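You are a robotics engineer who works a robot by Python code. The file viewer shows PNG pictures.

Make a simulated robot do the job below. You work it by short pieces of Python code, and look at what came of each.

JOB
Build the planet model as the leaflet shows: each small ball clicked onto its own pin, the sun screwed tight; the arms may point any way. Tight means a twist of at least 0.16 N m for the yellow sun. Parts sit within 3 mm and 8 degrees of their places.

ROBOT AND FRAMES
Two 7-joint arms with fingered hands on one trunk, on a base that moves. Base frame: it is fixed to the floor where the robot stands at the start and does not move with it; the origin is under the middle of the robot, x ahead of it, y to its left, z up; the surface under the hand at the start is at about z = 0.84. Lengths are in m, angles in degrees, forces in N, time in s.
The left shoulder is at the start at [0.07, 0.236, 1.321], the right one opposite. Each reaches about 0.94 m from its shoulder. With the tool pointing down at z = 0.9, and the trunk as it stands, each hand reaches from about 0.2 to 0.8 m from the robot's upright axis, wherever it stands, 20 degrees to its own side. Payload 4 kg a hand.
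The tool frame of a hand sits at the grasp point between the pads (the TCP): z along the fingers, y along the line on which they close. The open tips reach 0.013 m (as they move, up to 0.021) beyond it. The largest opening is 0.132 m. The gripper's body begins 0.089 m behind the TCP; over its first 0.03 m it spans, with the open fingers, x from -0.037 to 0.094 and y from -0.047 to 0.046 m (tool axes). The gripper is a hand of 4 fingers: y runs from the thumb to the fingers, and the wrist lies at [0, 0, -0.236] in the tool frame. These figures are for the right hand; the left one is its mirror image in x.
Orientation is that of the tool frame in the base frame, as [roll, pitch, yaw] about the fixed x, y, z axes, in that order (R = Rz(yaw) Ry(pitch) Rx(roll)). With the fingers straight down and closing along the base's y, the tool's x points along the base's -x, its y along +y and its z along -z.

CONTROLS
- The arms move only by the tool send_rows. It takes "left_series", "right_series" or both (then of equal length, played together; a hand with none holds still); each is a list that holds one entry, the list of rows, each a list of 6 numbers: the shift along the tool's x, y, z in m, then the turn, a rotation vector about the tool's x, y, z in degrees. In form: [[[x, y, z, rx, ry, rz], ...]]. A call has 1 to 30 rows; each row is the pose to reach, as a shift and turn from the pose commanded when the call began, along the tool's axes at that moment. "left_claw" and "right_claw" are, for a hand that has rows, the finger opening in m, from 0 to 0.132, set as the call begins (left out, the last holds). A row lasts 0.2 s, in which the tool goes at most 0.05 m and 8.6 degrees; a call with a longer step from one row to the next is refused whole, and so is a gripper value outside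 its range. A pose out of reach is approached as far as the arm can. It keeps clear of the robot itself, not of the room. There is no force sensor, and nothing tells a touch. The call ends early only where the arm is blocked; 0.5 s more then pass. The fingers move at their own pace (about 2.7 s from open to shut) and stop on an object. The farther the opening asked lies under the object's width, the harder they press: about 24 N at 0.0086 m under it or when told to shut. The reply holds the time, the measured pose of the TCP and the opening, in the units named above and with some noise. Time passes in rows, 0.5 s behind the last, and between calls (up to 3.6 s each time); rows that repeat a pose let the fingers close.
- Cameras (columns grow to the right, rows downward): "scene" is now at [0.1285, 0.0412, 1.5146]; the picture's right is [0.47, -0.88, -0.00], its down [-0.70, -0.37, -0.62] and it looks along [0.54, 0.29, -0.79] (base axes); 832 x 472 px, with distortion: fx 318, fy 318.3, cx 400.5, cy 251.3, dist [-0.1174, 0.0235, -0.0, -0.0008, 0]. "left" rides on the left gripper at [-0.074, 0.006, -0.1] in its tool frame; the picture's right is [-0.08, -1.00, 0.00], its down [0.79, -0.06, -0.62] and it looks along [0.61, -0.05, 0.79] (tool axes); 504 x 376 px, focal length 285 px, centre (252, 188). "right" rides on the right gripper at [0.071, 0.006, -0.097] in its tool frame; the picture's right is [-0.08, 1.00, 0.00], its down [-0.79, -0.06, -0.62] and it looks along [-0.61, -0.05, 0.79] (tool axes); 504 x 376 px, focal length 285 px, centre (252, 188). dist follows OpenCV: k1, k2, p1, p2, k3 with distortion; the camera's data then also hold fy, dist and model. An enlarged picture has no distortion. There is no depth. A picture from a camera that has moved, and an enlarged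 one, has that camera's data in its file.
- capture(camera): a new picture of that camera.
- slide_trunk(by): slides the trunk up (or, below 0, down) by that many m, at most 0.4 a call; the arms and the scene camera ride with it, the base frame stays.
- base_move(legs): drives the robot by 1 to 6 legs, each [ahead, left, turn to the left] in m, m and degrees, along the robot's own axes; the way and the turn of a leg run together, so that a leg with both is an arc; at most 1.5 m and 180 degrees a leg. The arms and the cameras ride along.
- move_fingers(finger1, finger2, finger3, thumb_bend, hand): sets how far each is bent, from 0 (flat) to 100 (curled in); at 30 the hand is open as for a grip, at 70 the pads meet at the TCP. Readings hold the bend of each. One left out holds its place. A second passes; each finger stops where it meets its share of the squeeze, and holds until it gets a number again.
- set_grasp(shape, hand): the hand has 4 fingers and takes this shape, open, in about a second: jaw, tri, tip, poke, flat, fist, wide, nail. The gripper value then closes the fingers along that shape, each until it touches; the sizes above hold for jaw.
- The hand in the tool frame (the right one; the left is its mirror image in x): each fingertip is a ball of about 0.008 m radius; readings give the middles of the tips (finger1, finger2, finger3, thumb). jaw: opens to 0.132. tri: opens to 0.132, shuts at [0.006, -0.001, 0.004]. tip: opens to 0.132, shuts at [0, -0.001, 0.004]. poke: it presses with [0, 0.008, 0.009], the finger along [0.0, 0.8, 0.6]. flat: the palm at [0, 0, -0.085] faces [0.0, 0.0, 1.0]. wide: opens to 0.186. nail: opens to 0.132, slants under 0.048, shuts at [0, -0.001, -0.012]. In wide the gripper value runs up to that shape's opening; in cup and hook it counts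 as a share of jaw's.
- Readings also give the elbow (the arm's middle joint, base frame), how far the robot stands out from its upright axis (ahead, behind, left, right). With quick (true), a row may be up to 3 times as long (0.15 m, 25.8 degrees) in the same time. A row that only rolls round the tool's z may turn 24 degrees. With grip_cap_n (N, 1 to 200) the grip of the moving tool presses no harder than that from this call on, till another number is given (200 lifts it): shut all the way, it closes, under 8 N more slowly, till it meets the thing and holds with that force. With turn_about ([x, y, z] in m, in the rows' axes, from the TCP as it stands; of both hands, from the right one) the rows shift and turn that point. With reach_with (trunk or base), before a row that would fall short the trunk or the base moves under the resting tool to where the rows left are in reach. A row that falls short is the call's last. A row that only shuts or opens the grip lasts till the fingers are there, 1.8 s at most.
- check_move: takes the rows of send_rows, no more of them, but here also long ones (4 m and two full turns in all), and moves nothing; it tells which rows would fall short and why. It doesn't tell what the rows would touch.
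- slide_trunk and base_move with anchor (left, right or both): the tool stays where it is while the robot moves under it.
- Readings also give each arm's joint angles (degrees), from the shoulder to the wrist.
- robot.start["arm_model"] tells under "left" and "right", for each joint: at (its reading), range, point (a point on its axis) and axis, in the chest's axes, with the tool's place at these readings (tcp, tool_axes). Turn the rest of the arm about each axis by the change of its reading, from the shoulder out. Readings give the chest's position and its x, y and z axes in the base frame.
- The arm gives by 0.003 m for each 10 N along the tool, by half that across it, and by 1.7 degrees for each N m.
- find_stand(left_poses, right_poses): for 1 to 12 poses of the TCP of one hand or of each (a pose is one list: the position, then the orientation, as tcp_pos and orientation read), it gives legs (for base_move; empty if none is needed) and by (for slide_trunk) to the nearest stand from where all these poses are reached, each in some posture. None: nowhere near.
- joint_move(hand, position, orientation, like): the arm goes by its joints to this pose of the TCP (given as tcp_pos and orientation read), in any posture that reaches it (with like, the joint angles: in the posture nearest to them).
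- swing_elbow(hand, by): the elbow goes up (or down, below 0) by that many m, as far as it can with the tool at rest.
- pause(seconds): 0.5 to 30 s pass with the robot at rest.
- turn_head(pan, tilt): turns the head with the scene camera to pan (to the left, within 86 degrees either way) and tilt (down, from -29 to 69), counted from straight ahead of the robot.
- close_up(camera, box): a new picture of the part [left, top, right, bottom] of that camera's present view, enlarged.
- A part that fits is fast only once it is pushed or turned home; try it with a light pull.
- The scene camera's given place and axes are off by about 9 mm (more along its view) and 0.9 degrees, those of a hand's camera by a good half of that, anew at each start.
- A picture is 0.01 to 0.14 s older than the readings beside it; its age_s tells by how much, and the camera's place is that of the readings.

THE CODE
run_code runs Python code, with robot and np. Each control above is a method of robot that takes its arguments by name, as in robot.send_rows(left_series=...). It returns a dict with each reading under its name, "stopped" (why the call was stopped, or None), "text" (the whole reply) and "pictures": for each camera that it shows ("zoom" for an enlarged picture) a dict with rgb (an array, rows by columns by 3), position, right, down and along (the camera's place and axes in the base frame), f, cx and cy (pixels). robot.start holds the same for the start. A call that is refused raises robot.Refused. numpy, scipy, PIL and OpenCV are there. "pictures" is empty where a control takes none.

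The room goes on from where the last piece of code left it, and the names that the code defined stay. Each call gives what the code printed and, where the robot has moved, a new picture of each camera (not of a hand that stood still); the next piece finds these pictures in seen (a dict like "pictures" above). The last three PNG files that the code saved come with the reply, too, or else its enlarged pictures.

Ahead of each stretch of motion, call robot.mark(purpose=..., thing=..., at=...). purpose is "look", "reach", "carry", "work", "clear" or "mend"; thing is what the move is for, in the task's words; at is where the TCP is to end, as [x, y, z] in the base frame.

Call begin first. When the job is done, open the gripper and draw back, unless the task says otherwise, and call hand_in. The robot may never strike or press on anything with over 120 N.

Request:
begin()

```text
The code runs in /workdir/runs/start0.
t: 0.0
left_tcp_pos: [0.4617, 0.4438, 1.1579]
left_orientation: [-180.0, 0.0, -180.0]
left_gripper_width: 0.132
left_shape: jaw
left_bend: [30.0, 30.0, 30.0, 30.0]
left_fingertips: [[-0.0232, 0.0736, 0.0052], [-0.0006, 0.074, 0.0049], [0.0234, 0.0739, 0.0053], [0.0003, -0.0758, 0.0038]]
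left_joint angles: [-17.5, 132.4, 12.1, 108.1, -65.6, 34.3, -142.9]
left_elbow: [0.1723, 0.488, 1.5382]
right_tcp_pos: [0.5418, -0.0419, 1.1979]
right_orientation: [-179.9, 0.0, -180.0]
right_gripper_width: 0.1321
right_shape: jaw
right_bend: [30.0, 30.0, 30.0, 30.0]
right_fingertips: [[0.0232, 0.0738, 0.0047], [0.0002, 0.0743, 0.0051], [-0.0228, 0.0743, 0.0046], [-0.0005, -0.0748, 0.0035]]
right_joint angles: [124.3, 12.0, -107.2, 85.7, -83.7, 33.9, 70.5]
right_elbow: [0.3638, -0.2775, 1.5109]
trunk travel left (down, up): [-0.8, 0.14]
robot x, y, heading: [-0.0019, -0.0033, 0.2]
stands out: [0.593, 0.288, 0.572, 0.35]
chest position: [0.005, 0.0026, 1.3205]
chest axes: [[1.0, 0.0, -0.0034], [0.0, 1.0, -0.0014], [0.0034, 0.0014, 1.0]]
head pan, tilt: [28.0, 51.8]
at 0 s; pictures: scene, right, left
```

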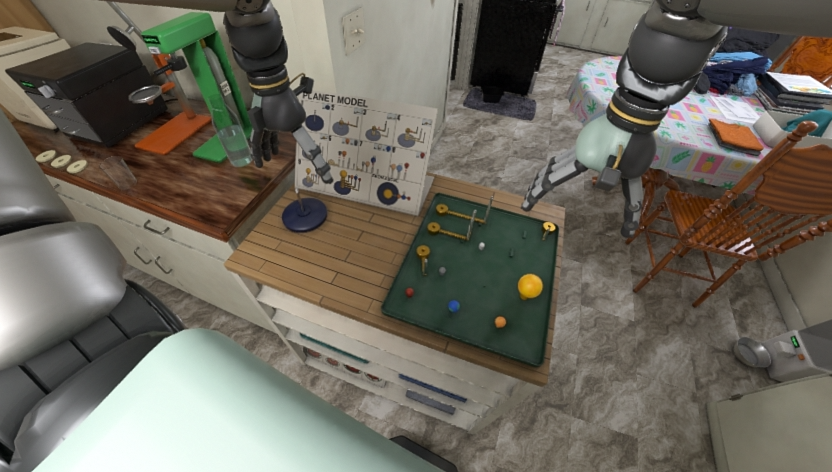

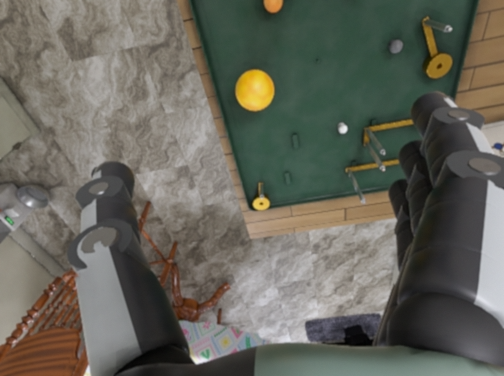

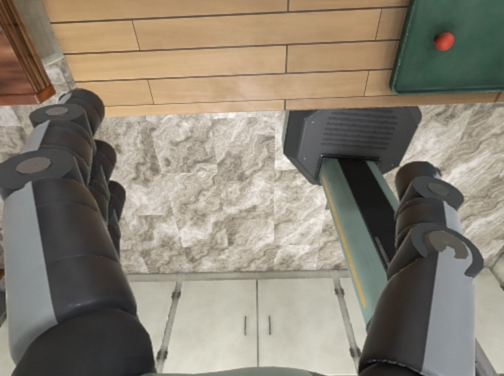

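```python
import numpy as np, cv2, json
from PIL import Image
print(robot.start.keys())
for k,v in robot.start['pictures'].items(): print(k,{a:(b if a!='rgb' else b.shape) for a,b in v.items()})
def cu(cam,box,name):
    r=robot.close_up(camera=cam,box=box)
    p=r['pictures']['zoom']
    Image.fromarray(p['rgb']).save(name+'.png')
    return p
z1=cu('scene',[285,85,445,220],'leaflet')
z2=cu('scene',[380,185,570,370],'tray')
z3=cu('scene',[265,150,365,245],'stand')
print({a:(b if a!='rgb' else b.shape) for a,b in z1.items()})
print(json.dumps(robot.start['arm_model']))
```

```text
dict_keys(['stopped', 'text', 't', 'left_tcp_pos', 'left_orientation', 'left_gripper_width', 'left_shape', 'left_bend', 'left_fingertips', 'left_joint angles', 'left_elbow', 'right_tcp_pos', 'right_orientation', 'right_gripper_width', 'right_shape', 'right_bend', 'right_fingertips', 'right_joint angles', 'right_elbow', 'trunk travel left (down, up)', 'robot x, y, heading', 'stands out', 'chest position', 'chest axes', 'head pan, tilt', 'pictures', 'arm_model'])
scene {'position': array([0.1285, 0.0412, 1.5146]), 'right': array([ 4.700e-01, -8.827e-01, -3.000e-04]), 'down': array([-0.6959, -0.3704, -0.6152]), 'along': array([ 0.5429,  0.2894, -0.7883]), 'f': 318.0, 'cx': 400.5, 'cy': 251.3, 'fy': 318.3, 'dist': array([-0.1174,  0.0235, -0.    , -0.0008,  0.    ]), 'model': 'radial', 'age_s': 0.037, 'rgb': (472, 832, 3)}
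right {'position': array([ 0.4691, -0.0367,  1.2936]), 'right': array([ 0.0778,  0.997 , -0.0013]), 'down': array([ 0.7851, -0.0605,  0.6163]), 'along': array([ 0.6144, -0.049 , -0.7875]), 'f': 285.4, 'cx': 252.0, 'cy': 188.0, 'age_s': 0.023, 'rgb': (376, 504, 3)}
left {'position': array([0.5341, 0.4497, 1.2599]), 'right': array([ 7.77e-02, -9.97e-01, -2.00e-04]), 'down': array([-0.7833, -0.0611,  0.6186]), 'along': array([-0.6167, -0.0479, -0.7858]), 'f': 285.4, 'cx': 252.0, 'cy': 188.0, 'age_s': 0.023, 'rgb': (376, 504, 3)}
{'position': array([0.1285, 0.0412, 1.5146]), 'right': array([ 4.700e-01, -8.827e-01, -3.000e-04]), 'down': array([-0.6959, -0.3704, -0.6152]), 'along': array([ 0.5429,  0.2894, -0.7883]), 'f': 1053.3, 'cx': 539.9, 'cy': 577.2, 'age_s': 0.037, 'rgb': (474, 832, 3)}
{"left": {"at": [-17.5, 132.38, 12.06, 108.12, -65.57, 34.31, -142.87], "range": [[-66.0, 170.0], [-23.0, 147.0], [-147.0, 147.0], [2.0, 144.0], [-84.0, 84.0], [-115.0, 115.0], [-172.0, 172.0]], "point": [[0.0656, 0.1604, 0.0007], [0.0656, 0.2336, 0.0008], [0.0865, 0.3105, 0.068], [0.166, 0.4854, 0.2202], [0.4249, 0.4044, 0.1436], [0.4519, 0.4398, 0.079], [0.4523, 0.4399, 0.024]], "axis": [[0.0, -1.0, -0.0014], [0.9547, 0.0004, -0.2975], [-0.2005, -0.7377, -0.6446], [-0.0155, 0.6603, -0.7508], [-0.4953, -0.6574, -0.5679], [-0.7973, 0.6036, -0.0035], [-0.0059, -0.002, 1.0]], "slides": [false, false, false, false, false, false, false], "tcp": [0.4533, 0.4402, -0.1573], "tool_axes": [[-1.0, 0.0001, -0.0059], [0.0001, 1.0, 0.002], [0.0059, 0.002, -1.0]]}, "right": {"at": [124.27, 11.99, -107.15, 85.66, -83.68, 33.86, 70.49], "range": [[-66.0, 170.0], [-23.0, 147.0], [-147.0, 147.0], [2.0, 144.0], [-84.0, 84.0], [-115.0, 115.0], [-172.0, 172.0]], "point": [[0.0656, -0.1642, 0.0003], [0.0656, -0.2374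, 0.0002], [0.1496, -0.2591, 0.0578], [0.3561, -0.2805, 0.1883], [0.49, -0.0325, 0.1814], [0.5316, -0.047, 0.1165], [0.5319, -0.0469, 0.0615]], "axis": [[0.0, -1.0, -0.0014], [0.5658, 0.0012, -0.8245], [0.8065, -0.2086, 0.5532], [-0.4902, 0.2873, 0.8229], [0.7792, -0.2787, 0.5614], [0.3343, 0.9425, 0.0039], [0.0061, 0.0019, -1.0]], "slides": [false, false, false, false, false, false, false], "tcp": [0.533, -0.0466, -0.1199], "tool_axes": [[-1.0, 0.0004, -0.0061], [0.0004, 1.0, 0.0019], [0.0061, 0.0019, -1.0]]}}
at 0 s; pictures: leaflet.png, tray.png, stand.png
```

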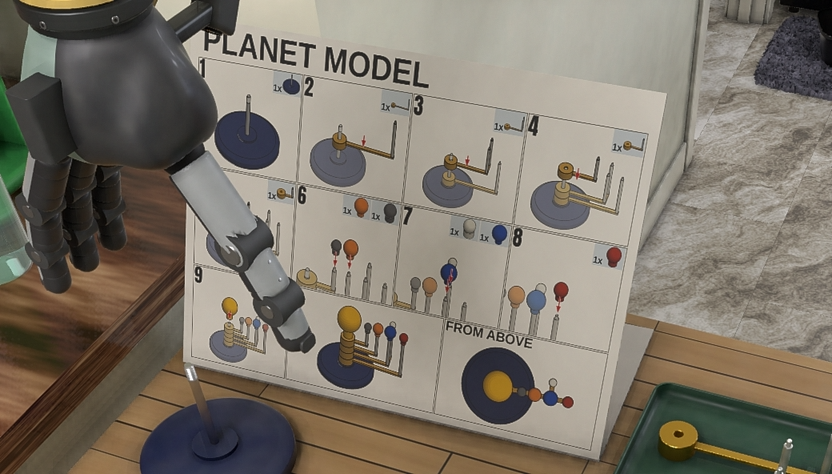

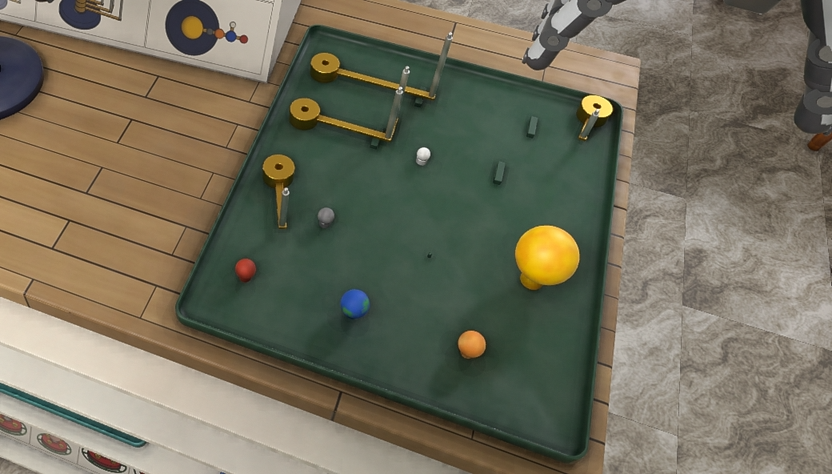

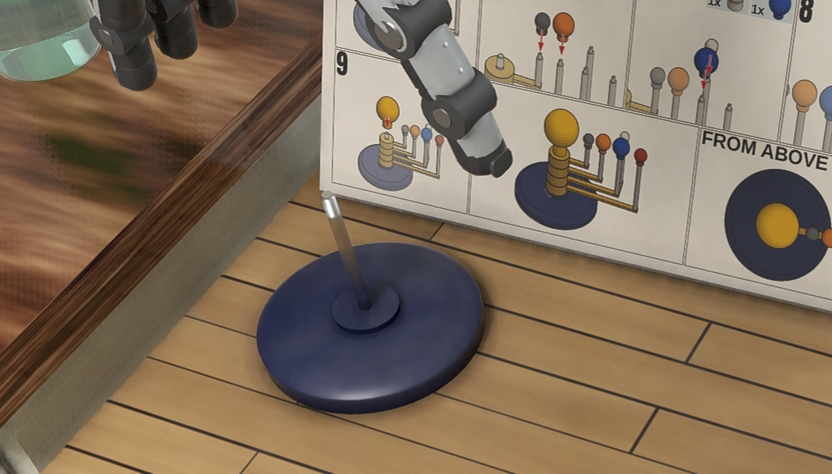

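```python
za=cu('scene',[325,100,385,150],'l1')
zb=cu('scene',[375,105,440,155],'l2')
zc=cu('scene',[335,135,435,185],'l3')
```

```text
at 0 s; pictures: l1.png, l2.png, l3.png
```

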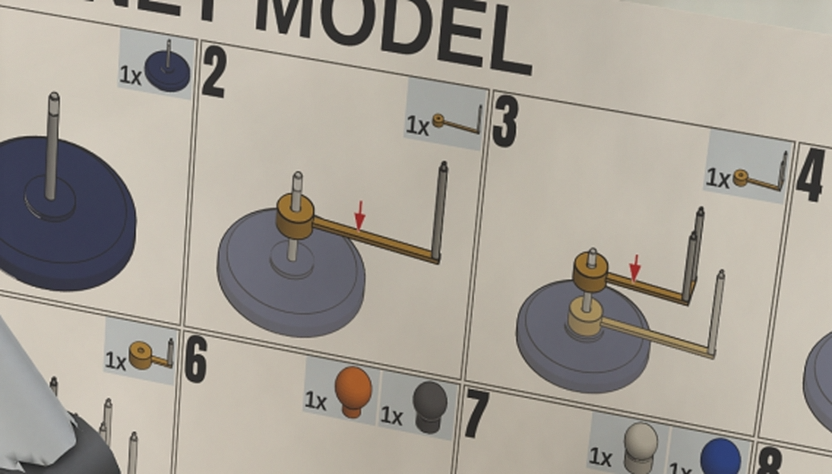

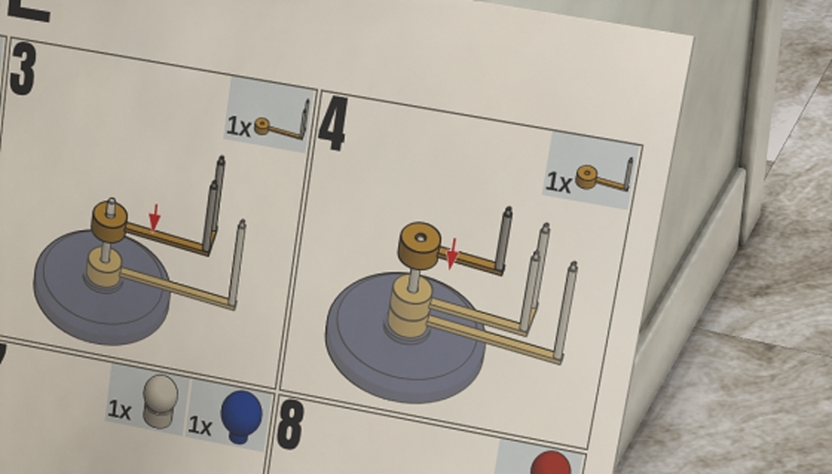

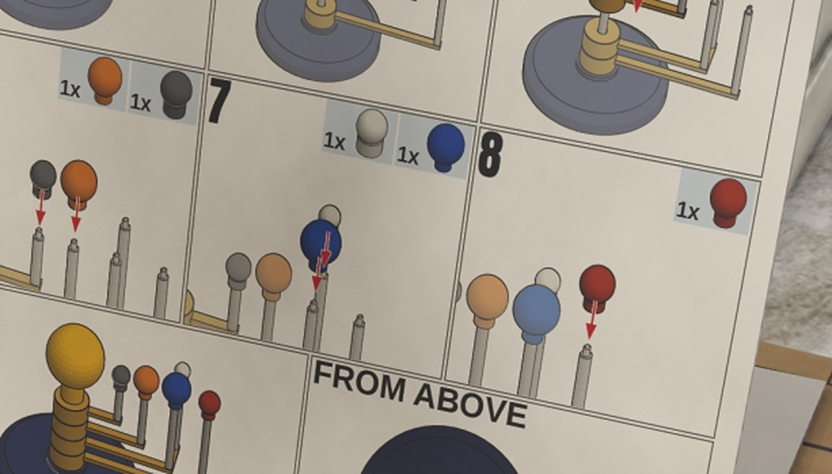

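```python
zd=cu('scene',[325,165,425,215],'l4')
ze=cu('scene',[415,190,505,260],'t1')
zf=cu('scene',[395,240,485,320],'t2')
```

```text
at 0 s; pictures: l4.png, t1.png, t2.png
```

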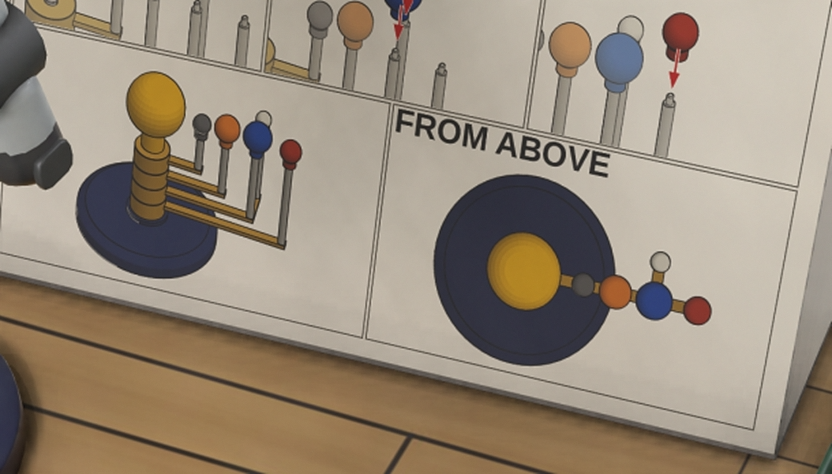

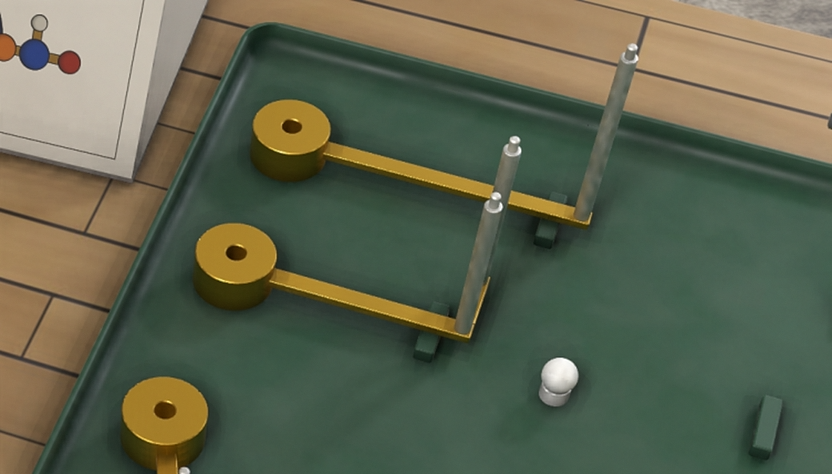

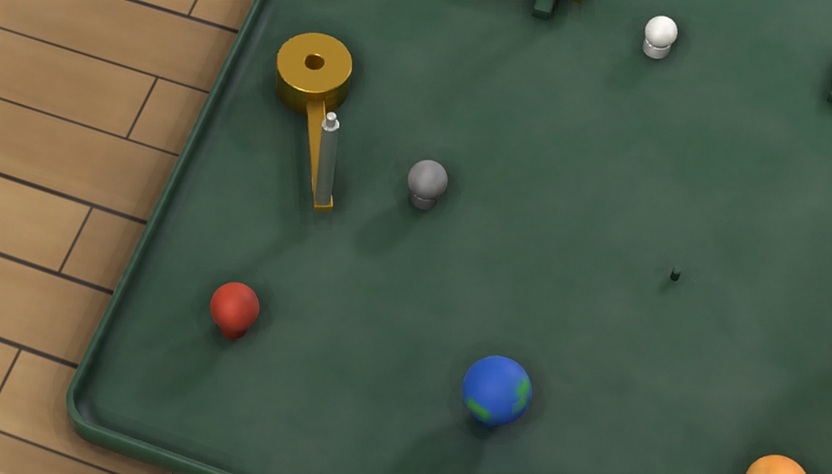

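```python
zg=cu('scene',[500,205,570,255],'t3')
zh=cu('scene',[480,265,560,335],'t4')
zi=cu('right',[220,0,480,220],'t5')
```

```text
at 0 s; pictures: t3.png, t4.png, t5.png
```

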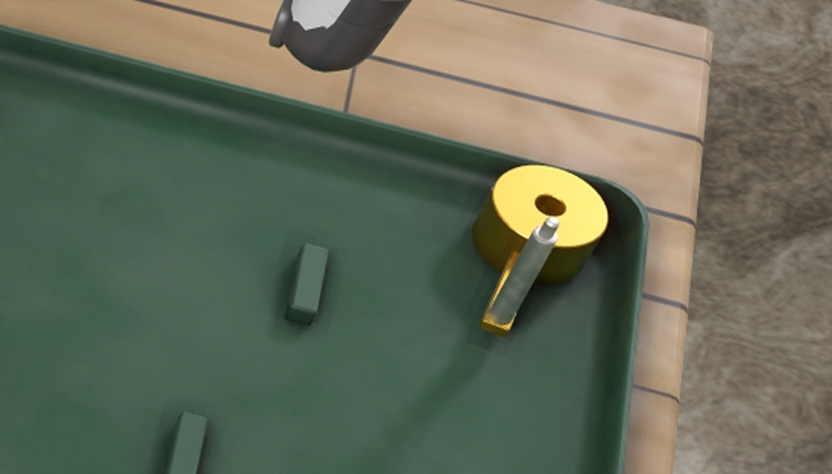

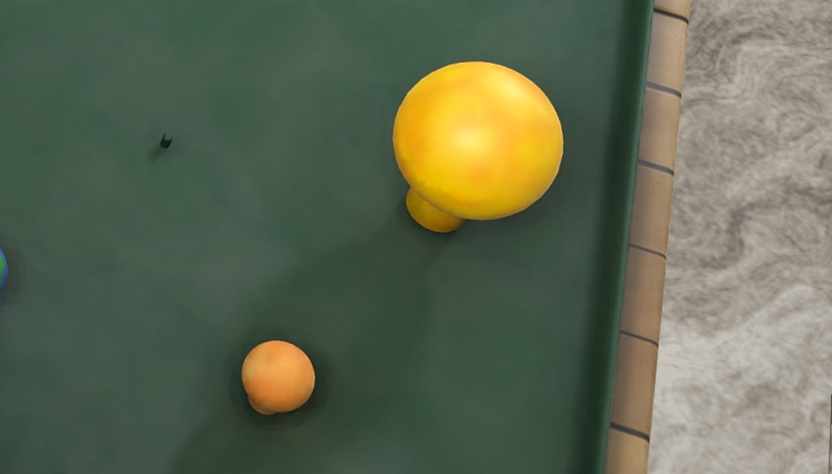

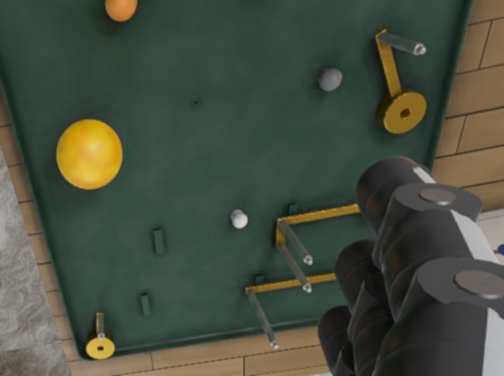

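```python
from scipy.spatial.transform import Rotation as Rot
from scipy.optimize import least_squares
np.set_printoptions(precision=4,suppress=True,linewidth=160)
def ray(p,u,v):
    if 'dist' in p and p.get('dist') is not None:
        K=np.array([[p['f'],0,p['cx']],[0,p.get('fy',p['f']),p['cy']],[0,0,1]])
        x,y=cv2.undistortPointsIter(np.array([[[u,v]]],float),K,np.array(p['dist']),None,None,(3,100,1e-9))[0,0]
    else:
        x=(u-p['cx'])/p['f']; y=(v-p['cy'])/p.get('fy',p['f'])
    d=np.array(p['along'])+x*np.array(p['right'])+y*np.array(p['down'])
    return np.array(p['position']),d/np.linalg.norm(d)
def onz(p,u,v,z):
    o,d=ray(p,u,v); return o+d*(z-o[2])/d[2]
def tri(*obs):
    A=np.zeros((3,3));b=np.zeros(3);rs=[]
    for p,u,v in obs:
        o,d=ray(p,u,v);M=np.eye(3)-np.outer(d,d);A+=M;b+=M@o;rs.append((o,M))
    X=np.linalg.solve(A,b)
    return X,[round(float(np.linalg.norm(M@(X-o))),4) for o,M in rs]
def proj(p,X):
    d=np.array(X)-p['position'];x=d@p['right']/(d@p['along']);y=d@p['down']/(d@p['along'])
    if 'dist' in p and p.get('dist') is not None:
        k1,k2,p1,p2,k3=p['dist'];r2=x*x+y*y;s=1+k1*r2+k2*r2*r2+k3*r2**3
        x,y=x*s+2*p1*x*y+p2*(r2+2*x*x),y*s+p1*(r2+2*y*y)+2*p2*x*y
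    return np.array([p['cx']+p['f']*x,p['cy']+p.get('fy',p['f'])*y])
pairs={'sun':((zh,478,140),(zi,89,154)),'orange':((zh,278,376),(zi,121,5)),'grey':((zf,428,179),(zi,330,78)),'white':((ze,560,375),(zi,239,219)),
'hub3':((zf,314,62),(zi,404,114)),'pin3':((zf,331,116),(zi,421,49)),'hub4':((zg,550,205),(zi,100,349)),'pinE':((ze,495,197),(zi,308,260)),'pinMoon':((ze,514,140),(zi,308,288)),'pinMars':((ze,632,47),(zi,276,346)),'peg':((zh,166,138),(zi,196,101))}
for k,o in pairs.items(): print(k,*tri(*o))
for k,(p,u,v,z) in {'hub1':(ze,291,126,.865),'hub2':(ze,236,252,.865),'red':(zf,235,306,.86),'blue':(zf,497,390,.865),'stand':(z3,365,305,.86),'standtop':(z3,327,194,.95)}.items(): print(k,onz(p,u,v,z))
for uv in [(226,264),(548,384),(565,207),(435,175)]: print(onz(robot.start['pictures']['scene'],*uv,0.84))
for uv in [(183,362),(598,459),(667,93),(205,28)]: print(onz(z1,*uv,0.84))
```

```text
sun [ 0.6067 -0.045   0.8955] [0.0007, 0.0007]
orange [ 0.51   -0.0131  0.8547] [0.0004, 0.0004]
grey [0.5749 0.1583 0.8572] [0.0027, 0.0027]
white [0.6928 0.0964 0.8648] [0.0027, 0.0027]
hub3 [0.6093 0.2287 0.8563] [0.0032, 0.0032]
pin3 [0.5491 0.1954 0.9085] [0.0033, 0.0033]
hub4 [ 0.8177 -0.0474  0.8973] [0.0003, 0.0003]
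pinE [0.7024 0.14   0.9332] [0.0041, 0.0041]
pinMoon [0.7281 0.143  0.939 ] [0.0043, 0.0043]
pinMars [0.7782 0.1174 0.9572] [0.004, 0.004]
peg [0.5849 0.0504 0.8519] [0.0018, 0.0018]
hub1 [0.7735 0.248  0.865 ]
hub2 [0.6947 0.2385 0.865 ]
red [0.4808 0.2043 0.86  ]
blue [0.4924 0.0957 0.865 ]
stand [0.5793 0.6052 0.86  ]
standtop [0.5764 0.6018 0.95  ]
[0.3334 0.6844 0.84  ]
[ 0.4267 -0.1517  0.84  ]
[ 0.9916 -0.0846  0.84  ]
[0.9328 0.339  0.84  ]
[0.6639 0.7175 0.84  ]
[0.7352 0.3059 0.84  ]
[1.3555 0.5125 0.84  ]
[1.22   1.1426 0.84  ]
at 0 s; pictures: none, as the robot has not moved
```

```python
S0=robot.start['pictures']
a=cu('left',[260,60,460,210],'a')
b=cu('scene',[505,100,660,245],'b')
c=cu('scene',[200,240,560,472],'c')
L=S0['left']
for uv in [(60,114),(285,108),(500,102)]: print('table edge',onz(L,*uv,0.84))
for z in (0.1,0.2,0.3):
    print(z,[onz(L,*uv,z)[:2] for uv in [(283,150),(290,110),(415,108),(420,125),(395,170),(320,185)]])
for z in (0.1,0.2,0.3):
    print(z,[onz(S0['scene'],*uv,z)[:2] for uv in [(390,440),(403,436),(445,460),(460,471)]])
print('floor line of cabinet',[onz(S0['scene'],*uv,0)[:2] for uv in [(305,367),(475,433),(515,400),(250,322),(110,285)]])
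print('behind',[onz(L,*uv,0)[:2] for uv in [(130,272),(350,270)]])
print(tri((zf,235,306),(L,444,41)))
```

```text
table edge [0.3273 0.7332 0.84  ]
table edge [0.3642 0.3858 0.84  ]
table edge [0.3989 0.0629 0.84  ]
0.1 [array([-0.1392,  0.2519]), array([0.0576, 0.2506]), array([ 0.1076, -0.276 ]), array([ 0.0336, -0.3315]), array([-0.2088, -0.3146]), array([-0.3295,  0.0328])]
0.2 [array([-0.0812,  0.2689]), array([0.0987, 0.2677]), array([ 0.1444, -0.2134]), array([ 0.0767, -0.2642]), array([-0.1448, -0.2487]), array([-0.2551,  0.0687])]
0.3 [array([-0.0231,  0.286 ]), array([0.1398, 0.2849]), array([ 0.1811, -0.1509]), array([ 0.1199, -0.1968]), array([-0.0807, -0.1828]), array([-0.1806,  0.1047])]
0.1 [array([0.2452, 0.1506]), array([0.2826, 0.112 ]), array([ 0.2807, -0.0729]), array([ 0.2716, -0.1401])]
0.2 [array([0.237 , 0.1429]), array([0.2717, 0.107 ]), array([ 0.2699, -0.0648]), array([ 0.2615, -0.1273])]
0.3 [array([0.2287, 0.1352]), array([0.2608, 0.102 ]), array([ 0.2592, -0.0568]), array([ 0.2514, -0.1144])]
floor line of cabinet [array([0.3346, 0.6709]), array([ 0.4459, -0.154 ]), array([ 0.6579, -0.2693]), array([0.3792, 1.0771]), array([0.1072, 2.0415])]
behind [array([-1.3035,  1.2017]), array([-1.1545, -0.3952])]
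(array([0.4772, 0.2035, 0.8652]), [0.0009, 0.0009])
at 0 s; pictures: a.png, b.png, c.png
```

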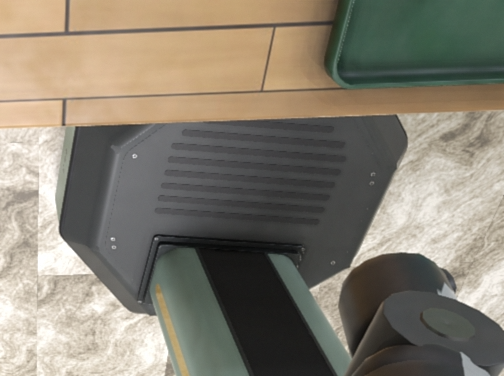

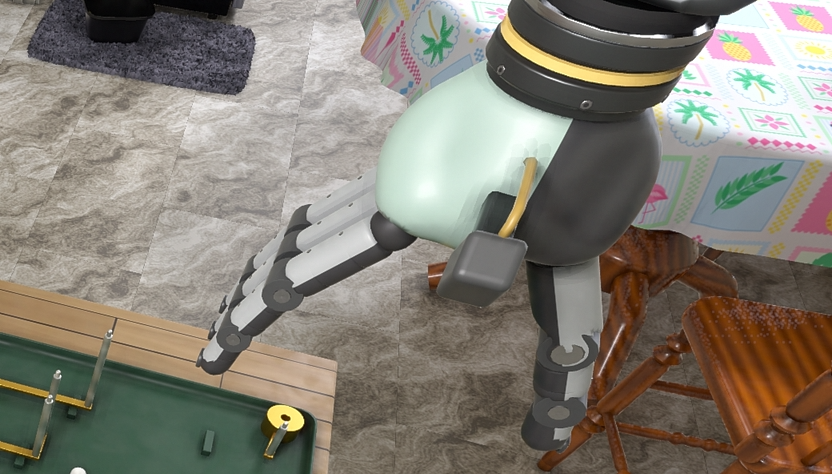

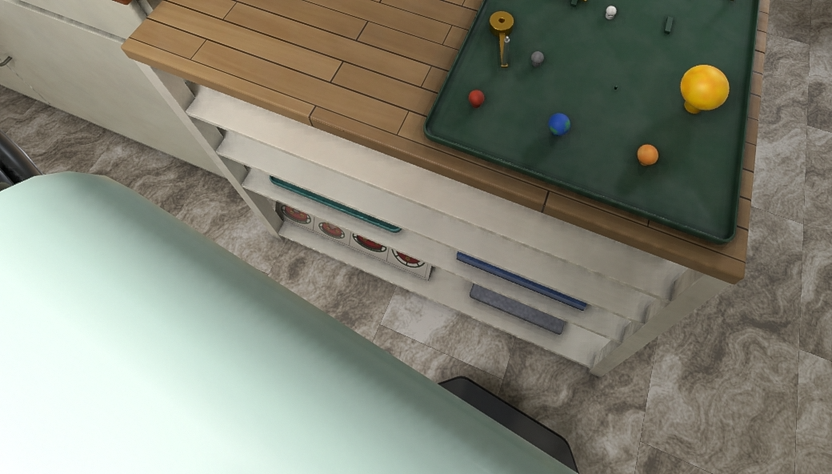

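```python
AM=robot.start['arm_model']
def Rv(v): return Rot.from_rotvec(v).as_matrix()
def Rz(a): return Rv([0,0,np.radians(a)])
def Ry(a): return Rv([0,np.radians(a),0])
def Rx(a): return Rv([np.radians(a),0,0])
def eul2R(e): return Rot.from_euler('xyz',e,degrees=True).as_matrix()
def R2eul(R): return Rot.from_matrix(R).as_euler('xyz',degrees=True)
def fk(hand,q,full=False):
    m=AM[hand];R=np.eye(3);t=np.zeros(3);pts=[]
    for i in range(7):
        a=np.array(m['axis'][i]);a=a/np.linalg.norm(a);p=np.array(m['point'][i])
        pts.append(R@p+t)
        Ri=Rv(a*np.radians(q[i]-m['at'][i]));ti=p-Ri@p
        t=R@ti+t;R=R@Ri
    P=R@np.array(m['tcp'])+t;Q=R@np.array(m['tool_axes']).T
    return (P,Q,pts) if full else (P,Q)
def ik(hand,P,R,stand,q0,wreg=0.002):
    x,y,h,zc=stand
    Rc=Rz(h);Pc=Rc.T@(np.array(P)-np.array([x,y,zc]))-np.array([.005,.0026,0]);Qc=Rc.T@R
    rg=np.array(AM[hand]['range'],float);mid=rg.mean(1);half=(rg[:,1]-rg[:,0])/2
    def f(q):
        p,Q=fk(hand,q)
        return np.r_[(p-Pc)*10,Rot.from_matrix(Q.T@Qc).as_rotvec(),wreg*((q-mid)/half)**3]
    s=least_squares(f,np.clip(q0,rg[:,0]+1,rg[:,1]-1),bounds=(rg[:,0],rg[:,1]),x_scale=30,max_nfev=100)
    e=f(s.x);marg=np.min(np.minimum(s.x-rg[:,0],rg[:,1]-s.x))
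    return s.x,np.linalg.norm(e[:3])/10,np.degrees(np.linalg.norm(e[3:6])),marg
RD=eul2R([180,0,180])
def ori(yaw,tilt=0,side=0):
    # yaw: azimuth of the direction opposite to tool x ; tilt: fingers lean toward that azimuth
    return Rz(yaw)@Ry(-tilt)@Rx(side)@RD
print(ori(0,20))
qR=np.array(robot.start['right_joint angles']);qL=np.array(robot.start['left_joint angles'])
for k,(p,u,v,z) in {'hub1':(ze,291,126,.862),'pinM':(ze,584,217,.853),'hub2':(ze,236,252,.862),'pinE':(ze,464,331,.853),'hub3':(zf,314,62,.862),'pinV':(zf,324,203,.853),'hub4':(zg,550,205,.862),'pinMe':(zg,498,323,.853)}.items(): print(k,onz(p,u,v,z))
```

```text
[[-0.9397  0.      0.342 ]
 [ 0.      1.      0.    ]
 [-0.342   0.     -0.9397]]
hub1 [0.7765 0.2489 0.862 ]
pinM [0.7934 0.1192 0.853 ]
hub2 [0.6973 0.2395 0.862 ]
pinE [0.7091 0.1419 0.853 ]
hub3 [0.608  0.2297 0.862 ]
pinV [0.5475 0.1955 0.853 ]
hub4 [ 0.8573 -0.0522  0.862 ]
pinMe [ 0.8114 -0.0497  0.853 ]
at 0 s; pictures: none, as the robot has not moved
```

```python
poses={'hub1':([.7765,.249,.86],ori(60)),'hub2':([.697,.2395,.86],ori(60)),'hub3':([.608,.23,.86],ori(40)),'hub4':([.857,-.052,.865],ori(0,0)),'hub4t':([.857,-.052,.865],ori(0,15)),
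'postlo':([.58,.605,.875],ori(70)),'posthi':([.58,.605,1.02],ori(70)),'red':([.48,.204,.865],ori(40,20)),'orange':([.51,-.013,.865],ori(20,20)),'pin':([.58,.48,.98],ori(60,20)),'sun':([.6067,-.045,.895],ori(0,0))}
for stand in [(0.025,0.33,20,1.32),(0.025,0.33,25,1.24),(0.03,0.28,25,1.24),(0.03,0.28,25,1.32),(0.03,0.28,35,1.28)]:
    print(stand)
    for k,(P,R) in poses.items():
        q,ep,er,mg=ik('right',P,R,stand,qR)
        print('  ',k,np.round(q),'%.4f %.1f marg %.0f'%(ep,er,mg))
```

```text
(0.025, 0.33, 20, 1.32)
   hub1 [  83.   19. -121.   33.  -65.   23.  -19.] 0.0000 0.0 marg 19
   hub2 [  86.   37. -113.   70.  -65.    5.   -5.] 0.0000 0.0 marg 19
   hub3 [  87.   47. -113.   95.  -65.   -4.   27.] 0.0000 0.0 marg 19
   hub4 [  75.   34. -147.   10.  -33.   50.   39.] 0.0069 10.5 marg 0
   hub4t [  78.   40. -132.   21.  -40.   35.   28.] 0.0000 0.0 marg 15
   postlo [  86.  -20. -132.   34.  -62.   30.   13.] 0.0000 0.0 marg 3
   posthi [ 106.  -15. -127.   51.  -65.   37.   19.] 0.0000 0.0 marg 8
   red [ 46.  75. -79. 132. -51. -37.  19.] 0.0000 0.0 marg 12
   orange [  59.  103. -101.  122.  -30.  -19.    8.] 0.0000 0.0 marg 22
   pin [  96.   28. -107.  102.  -59.   -8.   32.] 0.0000 0.0 marg 25
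   sun [ 79.  81. -98.  91. -71.  -2.  30.] 0.0000 0.0 marg 13
(0.025, 0.33, 25, 1.24)
   hub1 [  96.   35. -122.   56.  -69.   20.  -12.] 0.0000 0.0 marg 15
   hub2 [ 100.   47. -120.   84.  -69.    9.    1.] 0.0000 0.0 marg 15
   hub3 [ 102.   56. -119.  106.  -70.    1.   33.] 0.0000 0.0 marg 14
   hub4 [  85.   41. -147.   14.  -52.   53.   23.] 0.0037 6.7 marg 0
   hub4t [  88.   57. -111.   37.  -60.   15.   11.] 0.0000 0.0 marg 24
   postlo [  98.   -6. -122.   56.  -66.   25.   20.] 0.0000 0.0 marg 17
   posthi [ 117.   -7. -128.   62.  -65.   43.   25.] 0.0000 0.0 marg 16
   red [ 52.  86. -73. 144. -63. -30.  34.] 0.0000 0.0 marg 0
   orange [  85.  120. -105.  131.  -53.  -15.    9.] 0.0000 0.0 marg 13
   pin [ 110.   35. -110.  110.  -61.   -0.   40.] 0.0000 0.0 marg 23
   sun [ 31.  94. -40.  99. -81.   2.  32.] 0.0000 0.0 marg 3
(0.03, 0.28, 25, 1.24)
   hub1 [  95.   29. -122.   53.  -68.   21.   -8.] 0.0000 0.0 marg 16
   hub2 [ 100.   41. -120.   82.  -68.   11.    6.] 0.0000 0.0 marg 16
   hub3 [ 102.   49. -120.  104.  -68.    3.   39.] 0.0000 0.0 marg 16
   hub4 [  87.   37. -147.   16.  -56.   52.   25.] 0.0021 3.9 marg 0
   hub4t [  85.   59. -100.   46.  -64.    4.   15.] 0.0000 0.0 marg 20
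   postlo [  96.  -19. -133.   37.  -64.   38.   19.] 0.0000 0.0 marg 4
   posthi [ 115.  -19. -138.   48.  -60.   55.   26.] 0.0000 0.0 marg 4
   red [  81.   73. -101.  144.  -67.  -33.   48.] 0.0000 0.0 marg 0
   orange [  84.  114. -105.  136.  -54.  -21.   19.] 0.0000 0.0 marg 8
   pin [ 109.   26. -110.  103.  -60.    1.   43.] 0.0000 0.0 marg 24
   sun [ 116.   89. -122.  104.  -84.   -1.   40.] 0.0000 0.0 marg 0
(0.03, 0.28, 25, 1.32)
   hub1 [  84.   25. -116.   42.  -66.   17.  -13.] 0.0000 0.0 marg 18
   hub2 [  86.   39. -113.   74.  -65.    4.    1.] 0.0000 0.0 marg 19
   hub3 [  87.   48. -113.   97.  -65.   -5.   34.] 0.0000 0.0 marg 19
   hub4 [  76.   36. -147.   12.  -40.   53.   37.] 0.0031 5.2 marg 0
   hub4t [  76.   53. -101.   37.  -55.    9.   15.] 0.0000 0.0 marg 29
   postlo [  87.  -23. -147.   32.  -50.   43.   28.] 0.0000 0.0 marg 0
   posthi [ 105.  -18. -134.   44.  -63.   44.   23.] 0.0000 0.0 marg 5
   red [ 46.  72. -80. 134. -55. -43.  29.] 0.0000 0.0 marg 10
   orange [  63.  105. -108.  128.  -29.  -25.   12.] 0.0000 0.0 marg 16
   pin [  96.   27. -107.  100.  -59.   -9.   37.] 0.0000 0.0 marg 25
   sun [ 65.  86. -84.  99. -72.  -5.  38.] 0.0000 0.0 marg 12
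(0.03, 0.28, 35, 1.28)
   hub1 [  91.   47. -115.   64.  -68.   11.   -7.] 0.0000 0.0 marg 16
   hub2 [  92.   58. -114.   88.  -68.    2.    5.] 0.0000 0.0 marg 16
   hub3 [  92.   66. -113.  109.  -70.   -6.   37.] 0.0000 0.0 marg 14
   hub4 [  78.   48. -147.   12.  -51.   58.   26.] 0.0002 0.3 marg 0
   hub4t [ 76.  75. -95.  54. -58.   4.  16.] 0.0000 0.0 marg 26
   postlo [  93.    1. -120.   54.  -66.   19.   22.] 0.0000 0.0 marg 18
   posthi [ 112.    1. -127.   64.  -66.   36.   29.] 0.0000 0.0 marg 18
   red [-21.  85. -10. 144. -56. -41.  34.] 0.0000 0.0 marg 0
   orange [  79.  128. -116.  134.  -38.  -21.    7.] 0.0000 0.0 marg 10
   pin [ 104.   41. -110.  112.  -62.   -8.   44.] 0.0000 0.0 marg 22
   sun [ 55. 105. -78. 107. -67.   2.  39.] 0.0000 0.0 marg 17
at 0 s; pictures: none, as the robot has not moved
```

```python
for stand in [(0.025,0.30,30,1.32),(0.025,0.30,30,1.29)]:
    print(stand)
    for k,(P,R) in poses.items():
        q,ep,er,mg=ik('right',P,R,stand,qR)
        print('  ',k,np.round(q),'%.4f %.1f marg %.0f'%(ep,er,mg))
r0a=cu('right',[225,160,309,223],'r0a')
r0b=cu('right',[375,10,465,85],'r0b')
s0p=cu('scene',[275,180,335,235],'s0p')
r0c=robot.close_up(camera='right',box=[320,105,404,190])['pictures']['zoom']
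r0d=robot.close_up(camera='right',box=[225,0,315,115])['pictures']['zoom']
l0a=robot.close_up(camera='left',box=[385,10,484,100])['pictures']['zoom']
```

```text
(0.025, 0.3, 30, 1.32)
   hub1 [  84.   38. -113.   51.  -66.   12.  -13.] 0.0000 0.0 marg 18
   hub2 [  85.   51. -111.   80.  -66.    1.   -0.] 0.0000 0.0 marg 18
   hub3 [  84.   59. -110.  101.  -66.   -8.   31.] 0.0000 0.0 marg 18
   hub4 [  72.   43. -147.    9.  -37.   57.   37.] 0.0026 4.4 marg 0
   hub4t [ 72.  62. -97.  38. -54.   9.  12.] 0.0000 0.0 marg 30
   postlo [  86.   -6. -119.   43.  -67.   18.   14.] 0.0000 0.0 marg 17
   posthi [ 107.   -3. -126.   60.  -66.   32.   25.] 0.0000 0.0 marg 18
   red [ 32.  83. -71. 136. -43. -41.  22.] 0.0000 0.0 marg 8
   orange [  64.  114. -113.  127.  -24.  -21.    7.] 0.0000 0.0 marg 17
   pin [  96.   38. -107.  107.  -60.  -11.   38.] 0.0000 0.0 marg 24
   sun [ 55.  95. -79. 100. -66.  -1.  35.] 0.0000 0.0 marg 18
(0.025, 0.3, 30, 1.29)
   hub1 [  89.   39. -116.   55.  -67.   14.  -11.] 0.0000 0.0 marg 17
   hub2 [  91.   51. -114.   83.  -67.    4.    2.] 0.0000 0.0 marg 17
   hub3 [  91.   60. -113.  104.  -68.   -5.   34.] 0.0000 0.0 marg 16
   hub4 [  77.   43. -147.   11.  -45.   56.   30.] 0.0021 3.8 marg 0
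   hub4t [ 76.  64. -97.  42. -58.   7.  12.] 0.0000 0.0 marg 26
   postlo [  91.   -5. -121.   49.  -67.   20.   17.] 0.0000 0.0 marg 17
   posthi [ 110.   -4. -126.   60.  -67.   35.   25.] 0.0000 0.0 marg 17
   red [ 33.  85. -66. 140. -52. -39.  29.] 0.0000 0.0 marg 4
   orange [  74.  119. -113.  130.  -35.  -20.    7.] 0.0000 0.0 marg 14
   pin [ 102.   37. -109.  109.  -61.   -8.   40.] 0.0000 0.0 marg 23
   sun [ 63.  97. -82. 102. -72.  -1.  35.] 0.0000 0.0 marg 12
at 0 s; pictures: r0a.png, r0b.png, s0p.png
```

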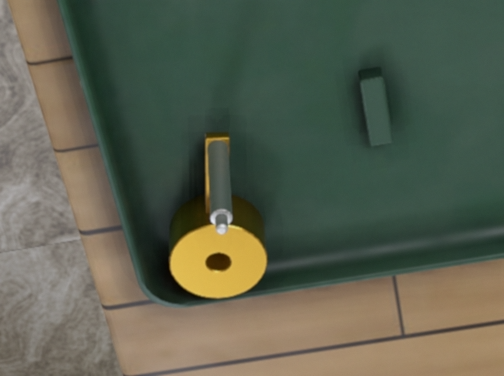

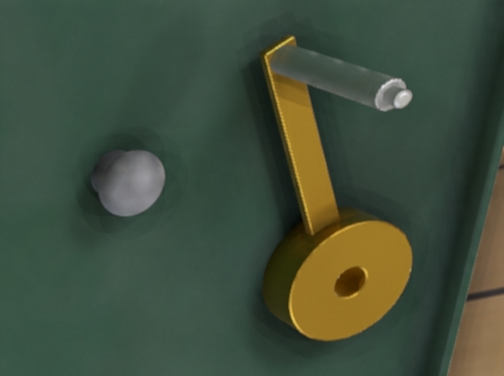

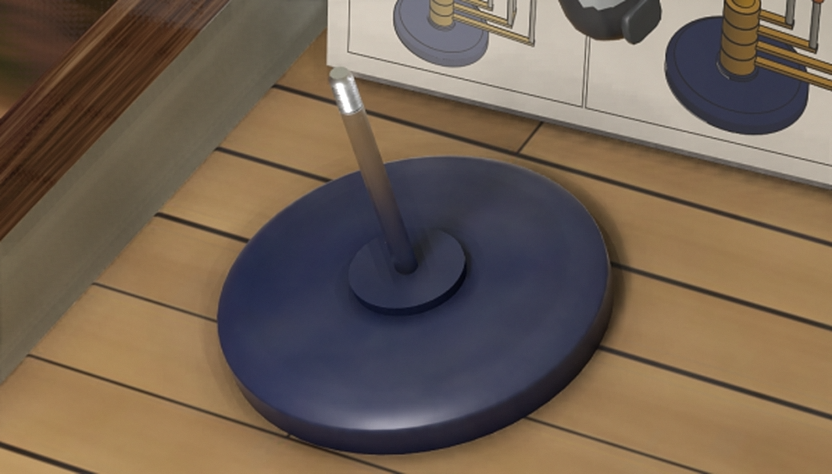

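```python
LOG=[]
def keep(r,tag=''):
    LOG.append((tag,{k:v for k,v in r.items() if k not in('pictures','text')}));return r
def show(r,keys=('t','stopped','right_tcp_pos','right_orientation','right_gripper_width','right_fingertips','right_joint angles','left_tcp_pos','left_orientation')):
    for k in keys: print(k,r.get(k))
robot.mark(purpose='reach',thing='planet model parts on the tray',at=[0.515,0.535,1.198])
r=keep(robot.base_move(legs=[[0,0,30],[0.173,0.249,0]]),'base')
print(r['text'])
r=keep(robot.turn_head(pan=-22,tilt=52),'head')
print(r['text'])
```

```text
t: 4.1
left_tcp_pos: [0.2087, 0.914, 1.1597]
left_orientation: [-179.8, 0.0, -150.3]
left_gripper_width: 0.132
left_shape: jaw
left_bend: [30.0, 30.0, 30.0, 30.0]
left_fingertips: [[-0.0232, 0.0736, 0.0052], [-0.0006, 0.074, 0.0049], [0.0234, 0.0739, 0.0053], [0.0003, -0.0758, 0.0038]]
left_joint angles: [-17.5, 132.4, 12.1, 108.1, -65.6, 34.4, -142.9]
left_elbow: [-0.0675, 0.8086, 1.5375]
right_tcp_pos: [0.5203, 0.5293, 1.1963]
right_orientation: [-179.8, -0.1, -150.2]
right_gripper_width: 0.1321
right_shape: jaw
right_bend: [30.0, 30.0, 30.0, 30.0]
right_fingertips: [[0.0232, 0.0738, 0.0047], [0.0002, 0.0743, 0.0051], [-0.0228, 0.0743, 0.0046], [-0.0005, -0.0748, 0.0035]]
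right_joint angles: [124.3, 12.0, -107.2, 85.7, -83.7, 33.9, 70.4]
right_elbow: [0.4796, 0.2356, 1.5086]
trunk travel left (down, up): [-0.8, 0.14]
robot x, y, heading: [0.0291, 0.2978, 29.8]
stands out: [0.593, 0.288, 0.573, 0.349]
chest position: [0.0311, 0.3032, 1.3211]
chest axes: [[0.8682, 0.4963, -0.0039], [-0.4963, 0.8682, -0.0021], [0.0023, 0.0037, 1.0]]
head pan, tilt: [28.0, 51.8]
t: 5.7
left_tcp_pos: [0.2098, 0.9127, 1.1574]
left_orientation: [-180.0, -0.1, -150.3]
left_gripper_width: 0.132
left_shape: jaw
left_bend: [30.0, 30.0, 30.0, 30.0]
left_fingertips: [[-0.0232, 0.0736, 0.0052], [-0.0006, 0.074, 0.0049], [0.0234, 0.0739, 0.0053], [0.0003, -0.0758, 0.0038]]
left_joint angles: [-17.6, 132.4, 12.1, 108.0, -65.6, 34.4, -142.9]
left_elbow: [-0.0677, 0.8047, 1.5417]
right_tcp_pos: [0.5199, 0.5286, 1.1962]
right_orientation: [-179.9, -0.1, -150.2]
right_gripper_width: 0.1321
right_shape: jaw
right_bend: [30.0, 30.0, 30.0, 30.0]
right_fingertips: [[0.0232, 0.0738, 0.0047], [0.0002, 0.0743, 0.0051], [-0.0228, 0.0743, 0.0046], [-0.0005, -0.0748, 0.0035]]
right_joint angles: [124.3, 11.9, -107.2, 85.6, -83.7, 33.9, 70.4]
right_elbow: [0.4796, 0.2356, 1.5086]
trunk travel left (down, up): [-0.8, 0.14]
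robot x, y, heading: [0.0291, 0.2976, 29.7]
stands out: [0.593, 0.288, 0.572, 0.35]
chest position: [0.032, 0.3022, 1.3196]
chest axes: [[0.8682, 0.4961, -0.0033], [-0.4961, 0.8682, -0.0014], [0.0022, 0.0028, 1.0]]
head pan, tilt: [-22.1, 52.0]
at 6 s; pictures: scene, right, left
```

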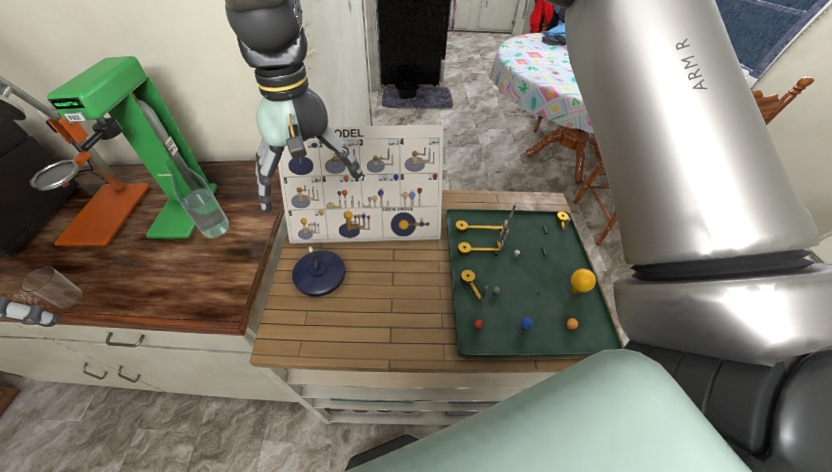

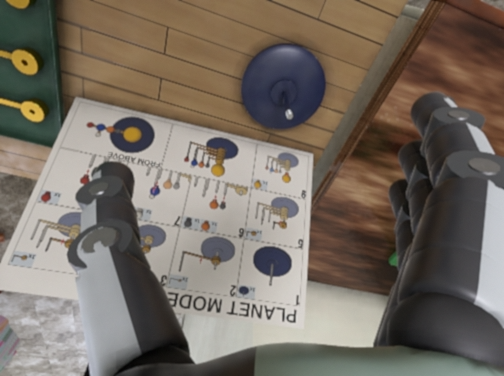

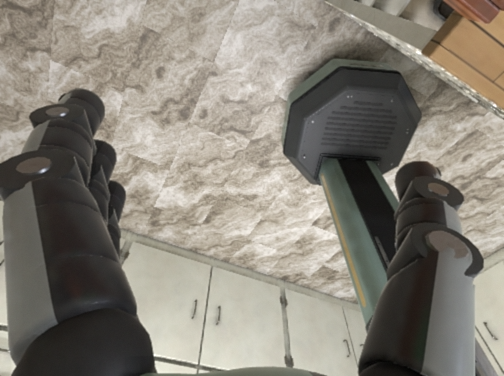

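```python
S1=dict(seen)
for i in range(4):
    r=robot.capture(camera='right')
    print([k for k in r.keys()] if i==0 else '', r.get('t'),r.get('right_tcp_pos'),r.get('right_orientation'),r['pictures']['right']['position'],r['pictures']['right']['along'])
print(r['text'])
s1l=cu('scene',[280,165,380,245],'s1l')
s1a=cu('scene',[445,195,585,275],'s1a')
s1b=cu('scene',[455,260,600,340],'s1b')
```

```text
['stopped', 'text', 'taken', 'pictures'] None None None [0.4541 0.4993 1.293 ] [ 0.5578  0.2624 -0.7874]
 None None None [0.4541 0.4993 1.293 ] [ 0.5578  0.2624 -0.7874]
 None None None [0.4541 0.4993 1.293 ] [ 0.5578  0.2624 -0.7874]
 None None None [0.4541 0.4993 1.293 ] [ 0.5578  0.2624 -0.7874]
taken
at 6 s; pictures: s1l.png, s1a.png, s1b.png
```

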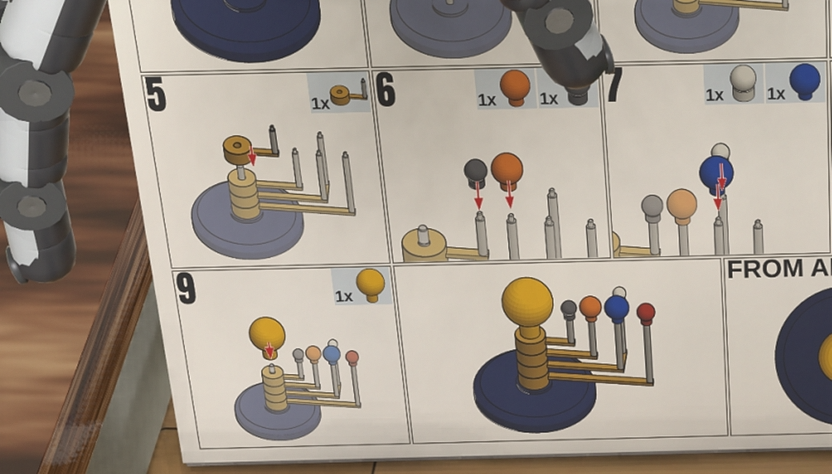

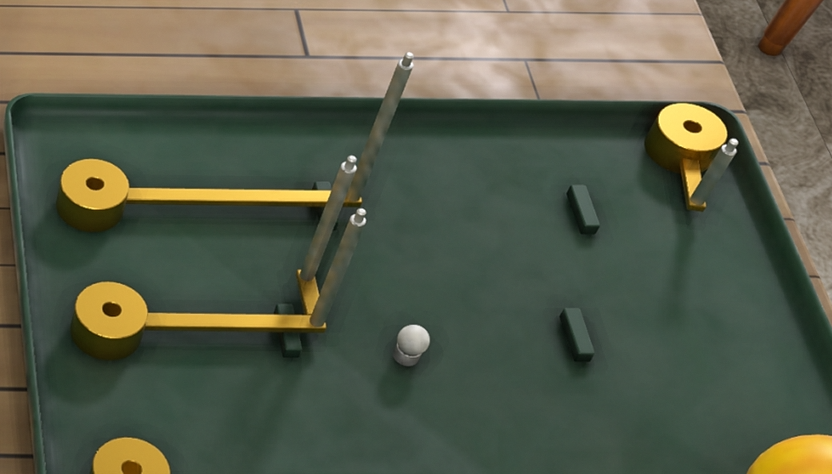

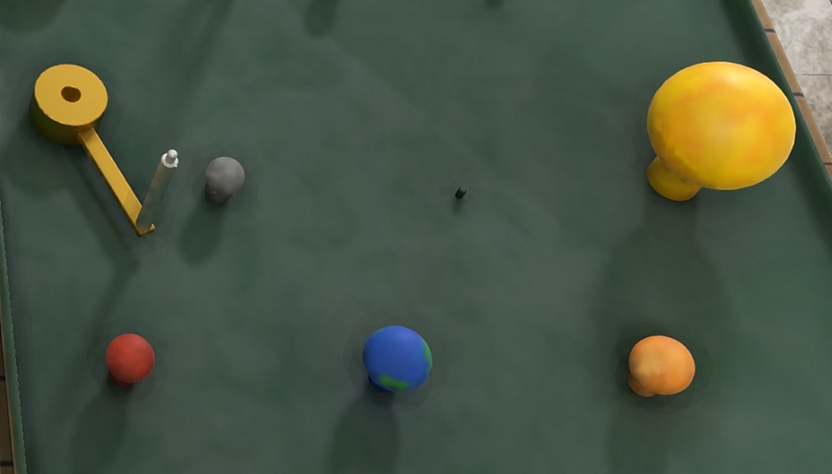

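```python
r1p=cu('right',[235,38,335,133],'r1p')
r1h=cu('right',[0,0,130,130],'r1h')
s1p=cu('scene',[280,235,360,300],'s1p')
```

```text
at 6 s; pictures: r1p.png, r1h.png, s1p.png
```

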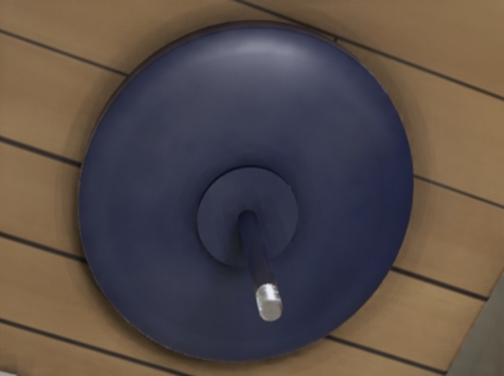

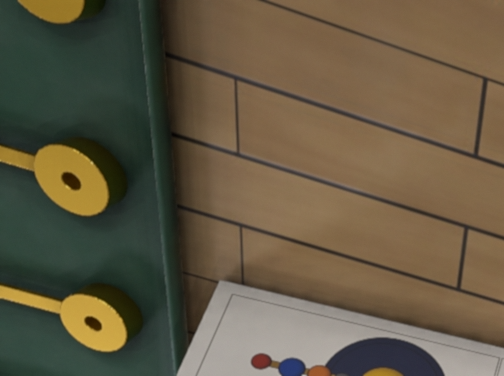

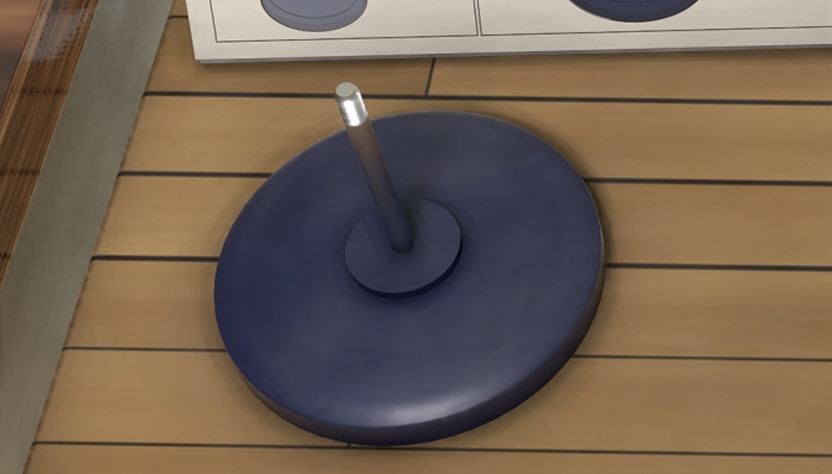

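```python
r1l=cu('right',[150,120,330,260],'r1l')
s1m=cu('scene',[330,115,460,250],'s1m')
Image.fromarray(l0a['rgb']).save('l0a.png')
```

```text
at 6 s; pictures: r1l.png, s1m.png, l0a.png
```

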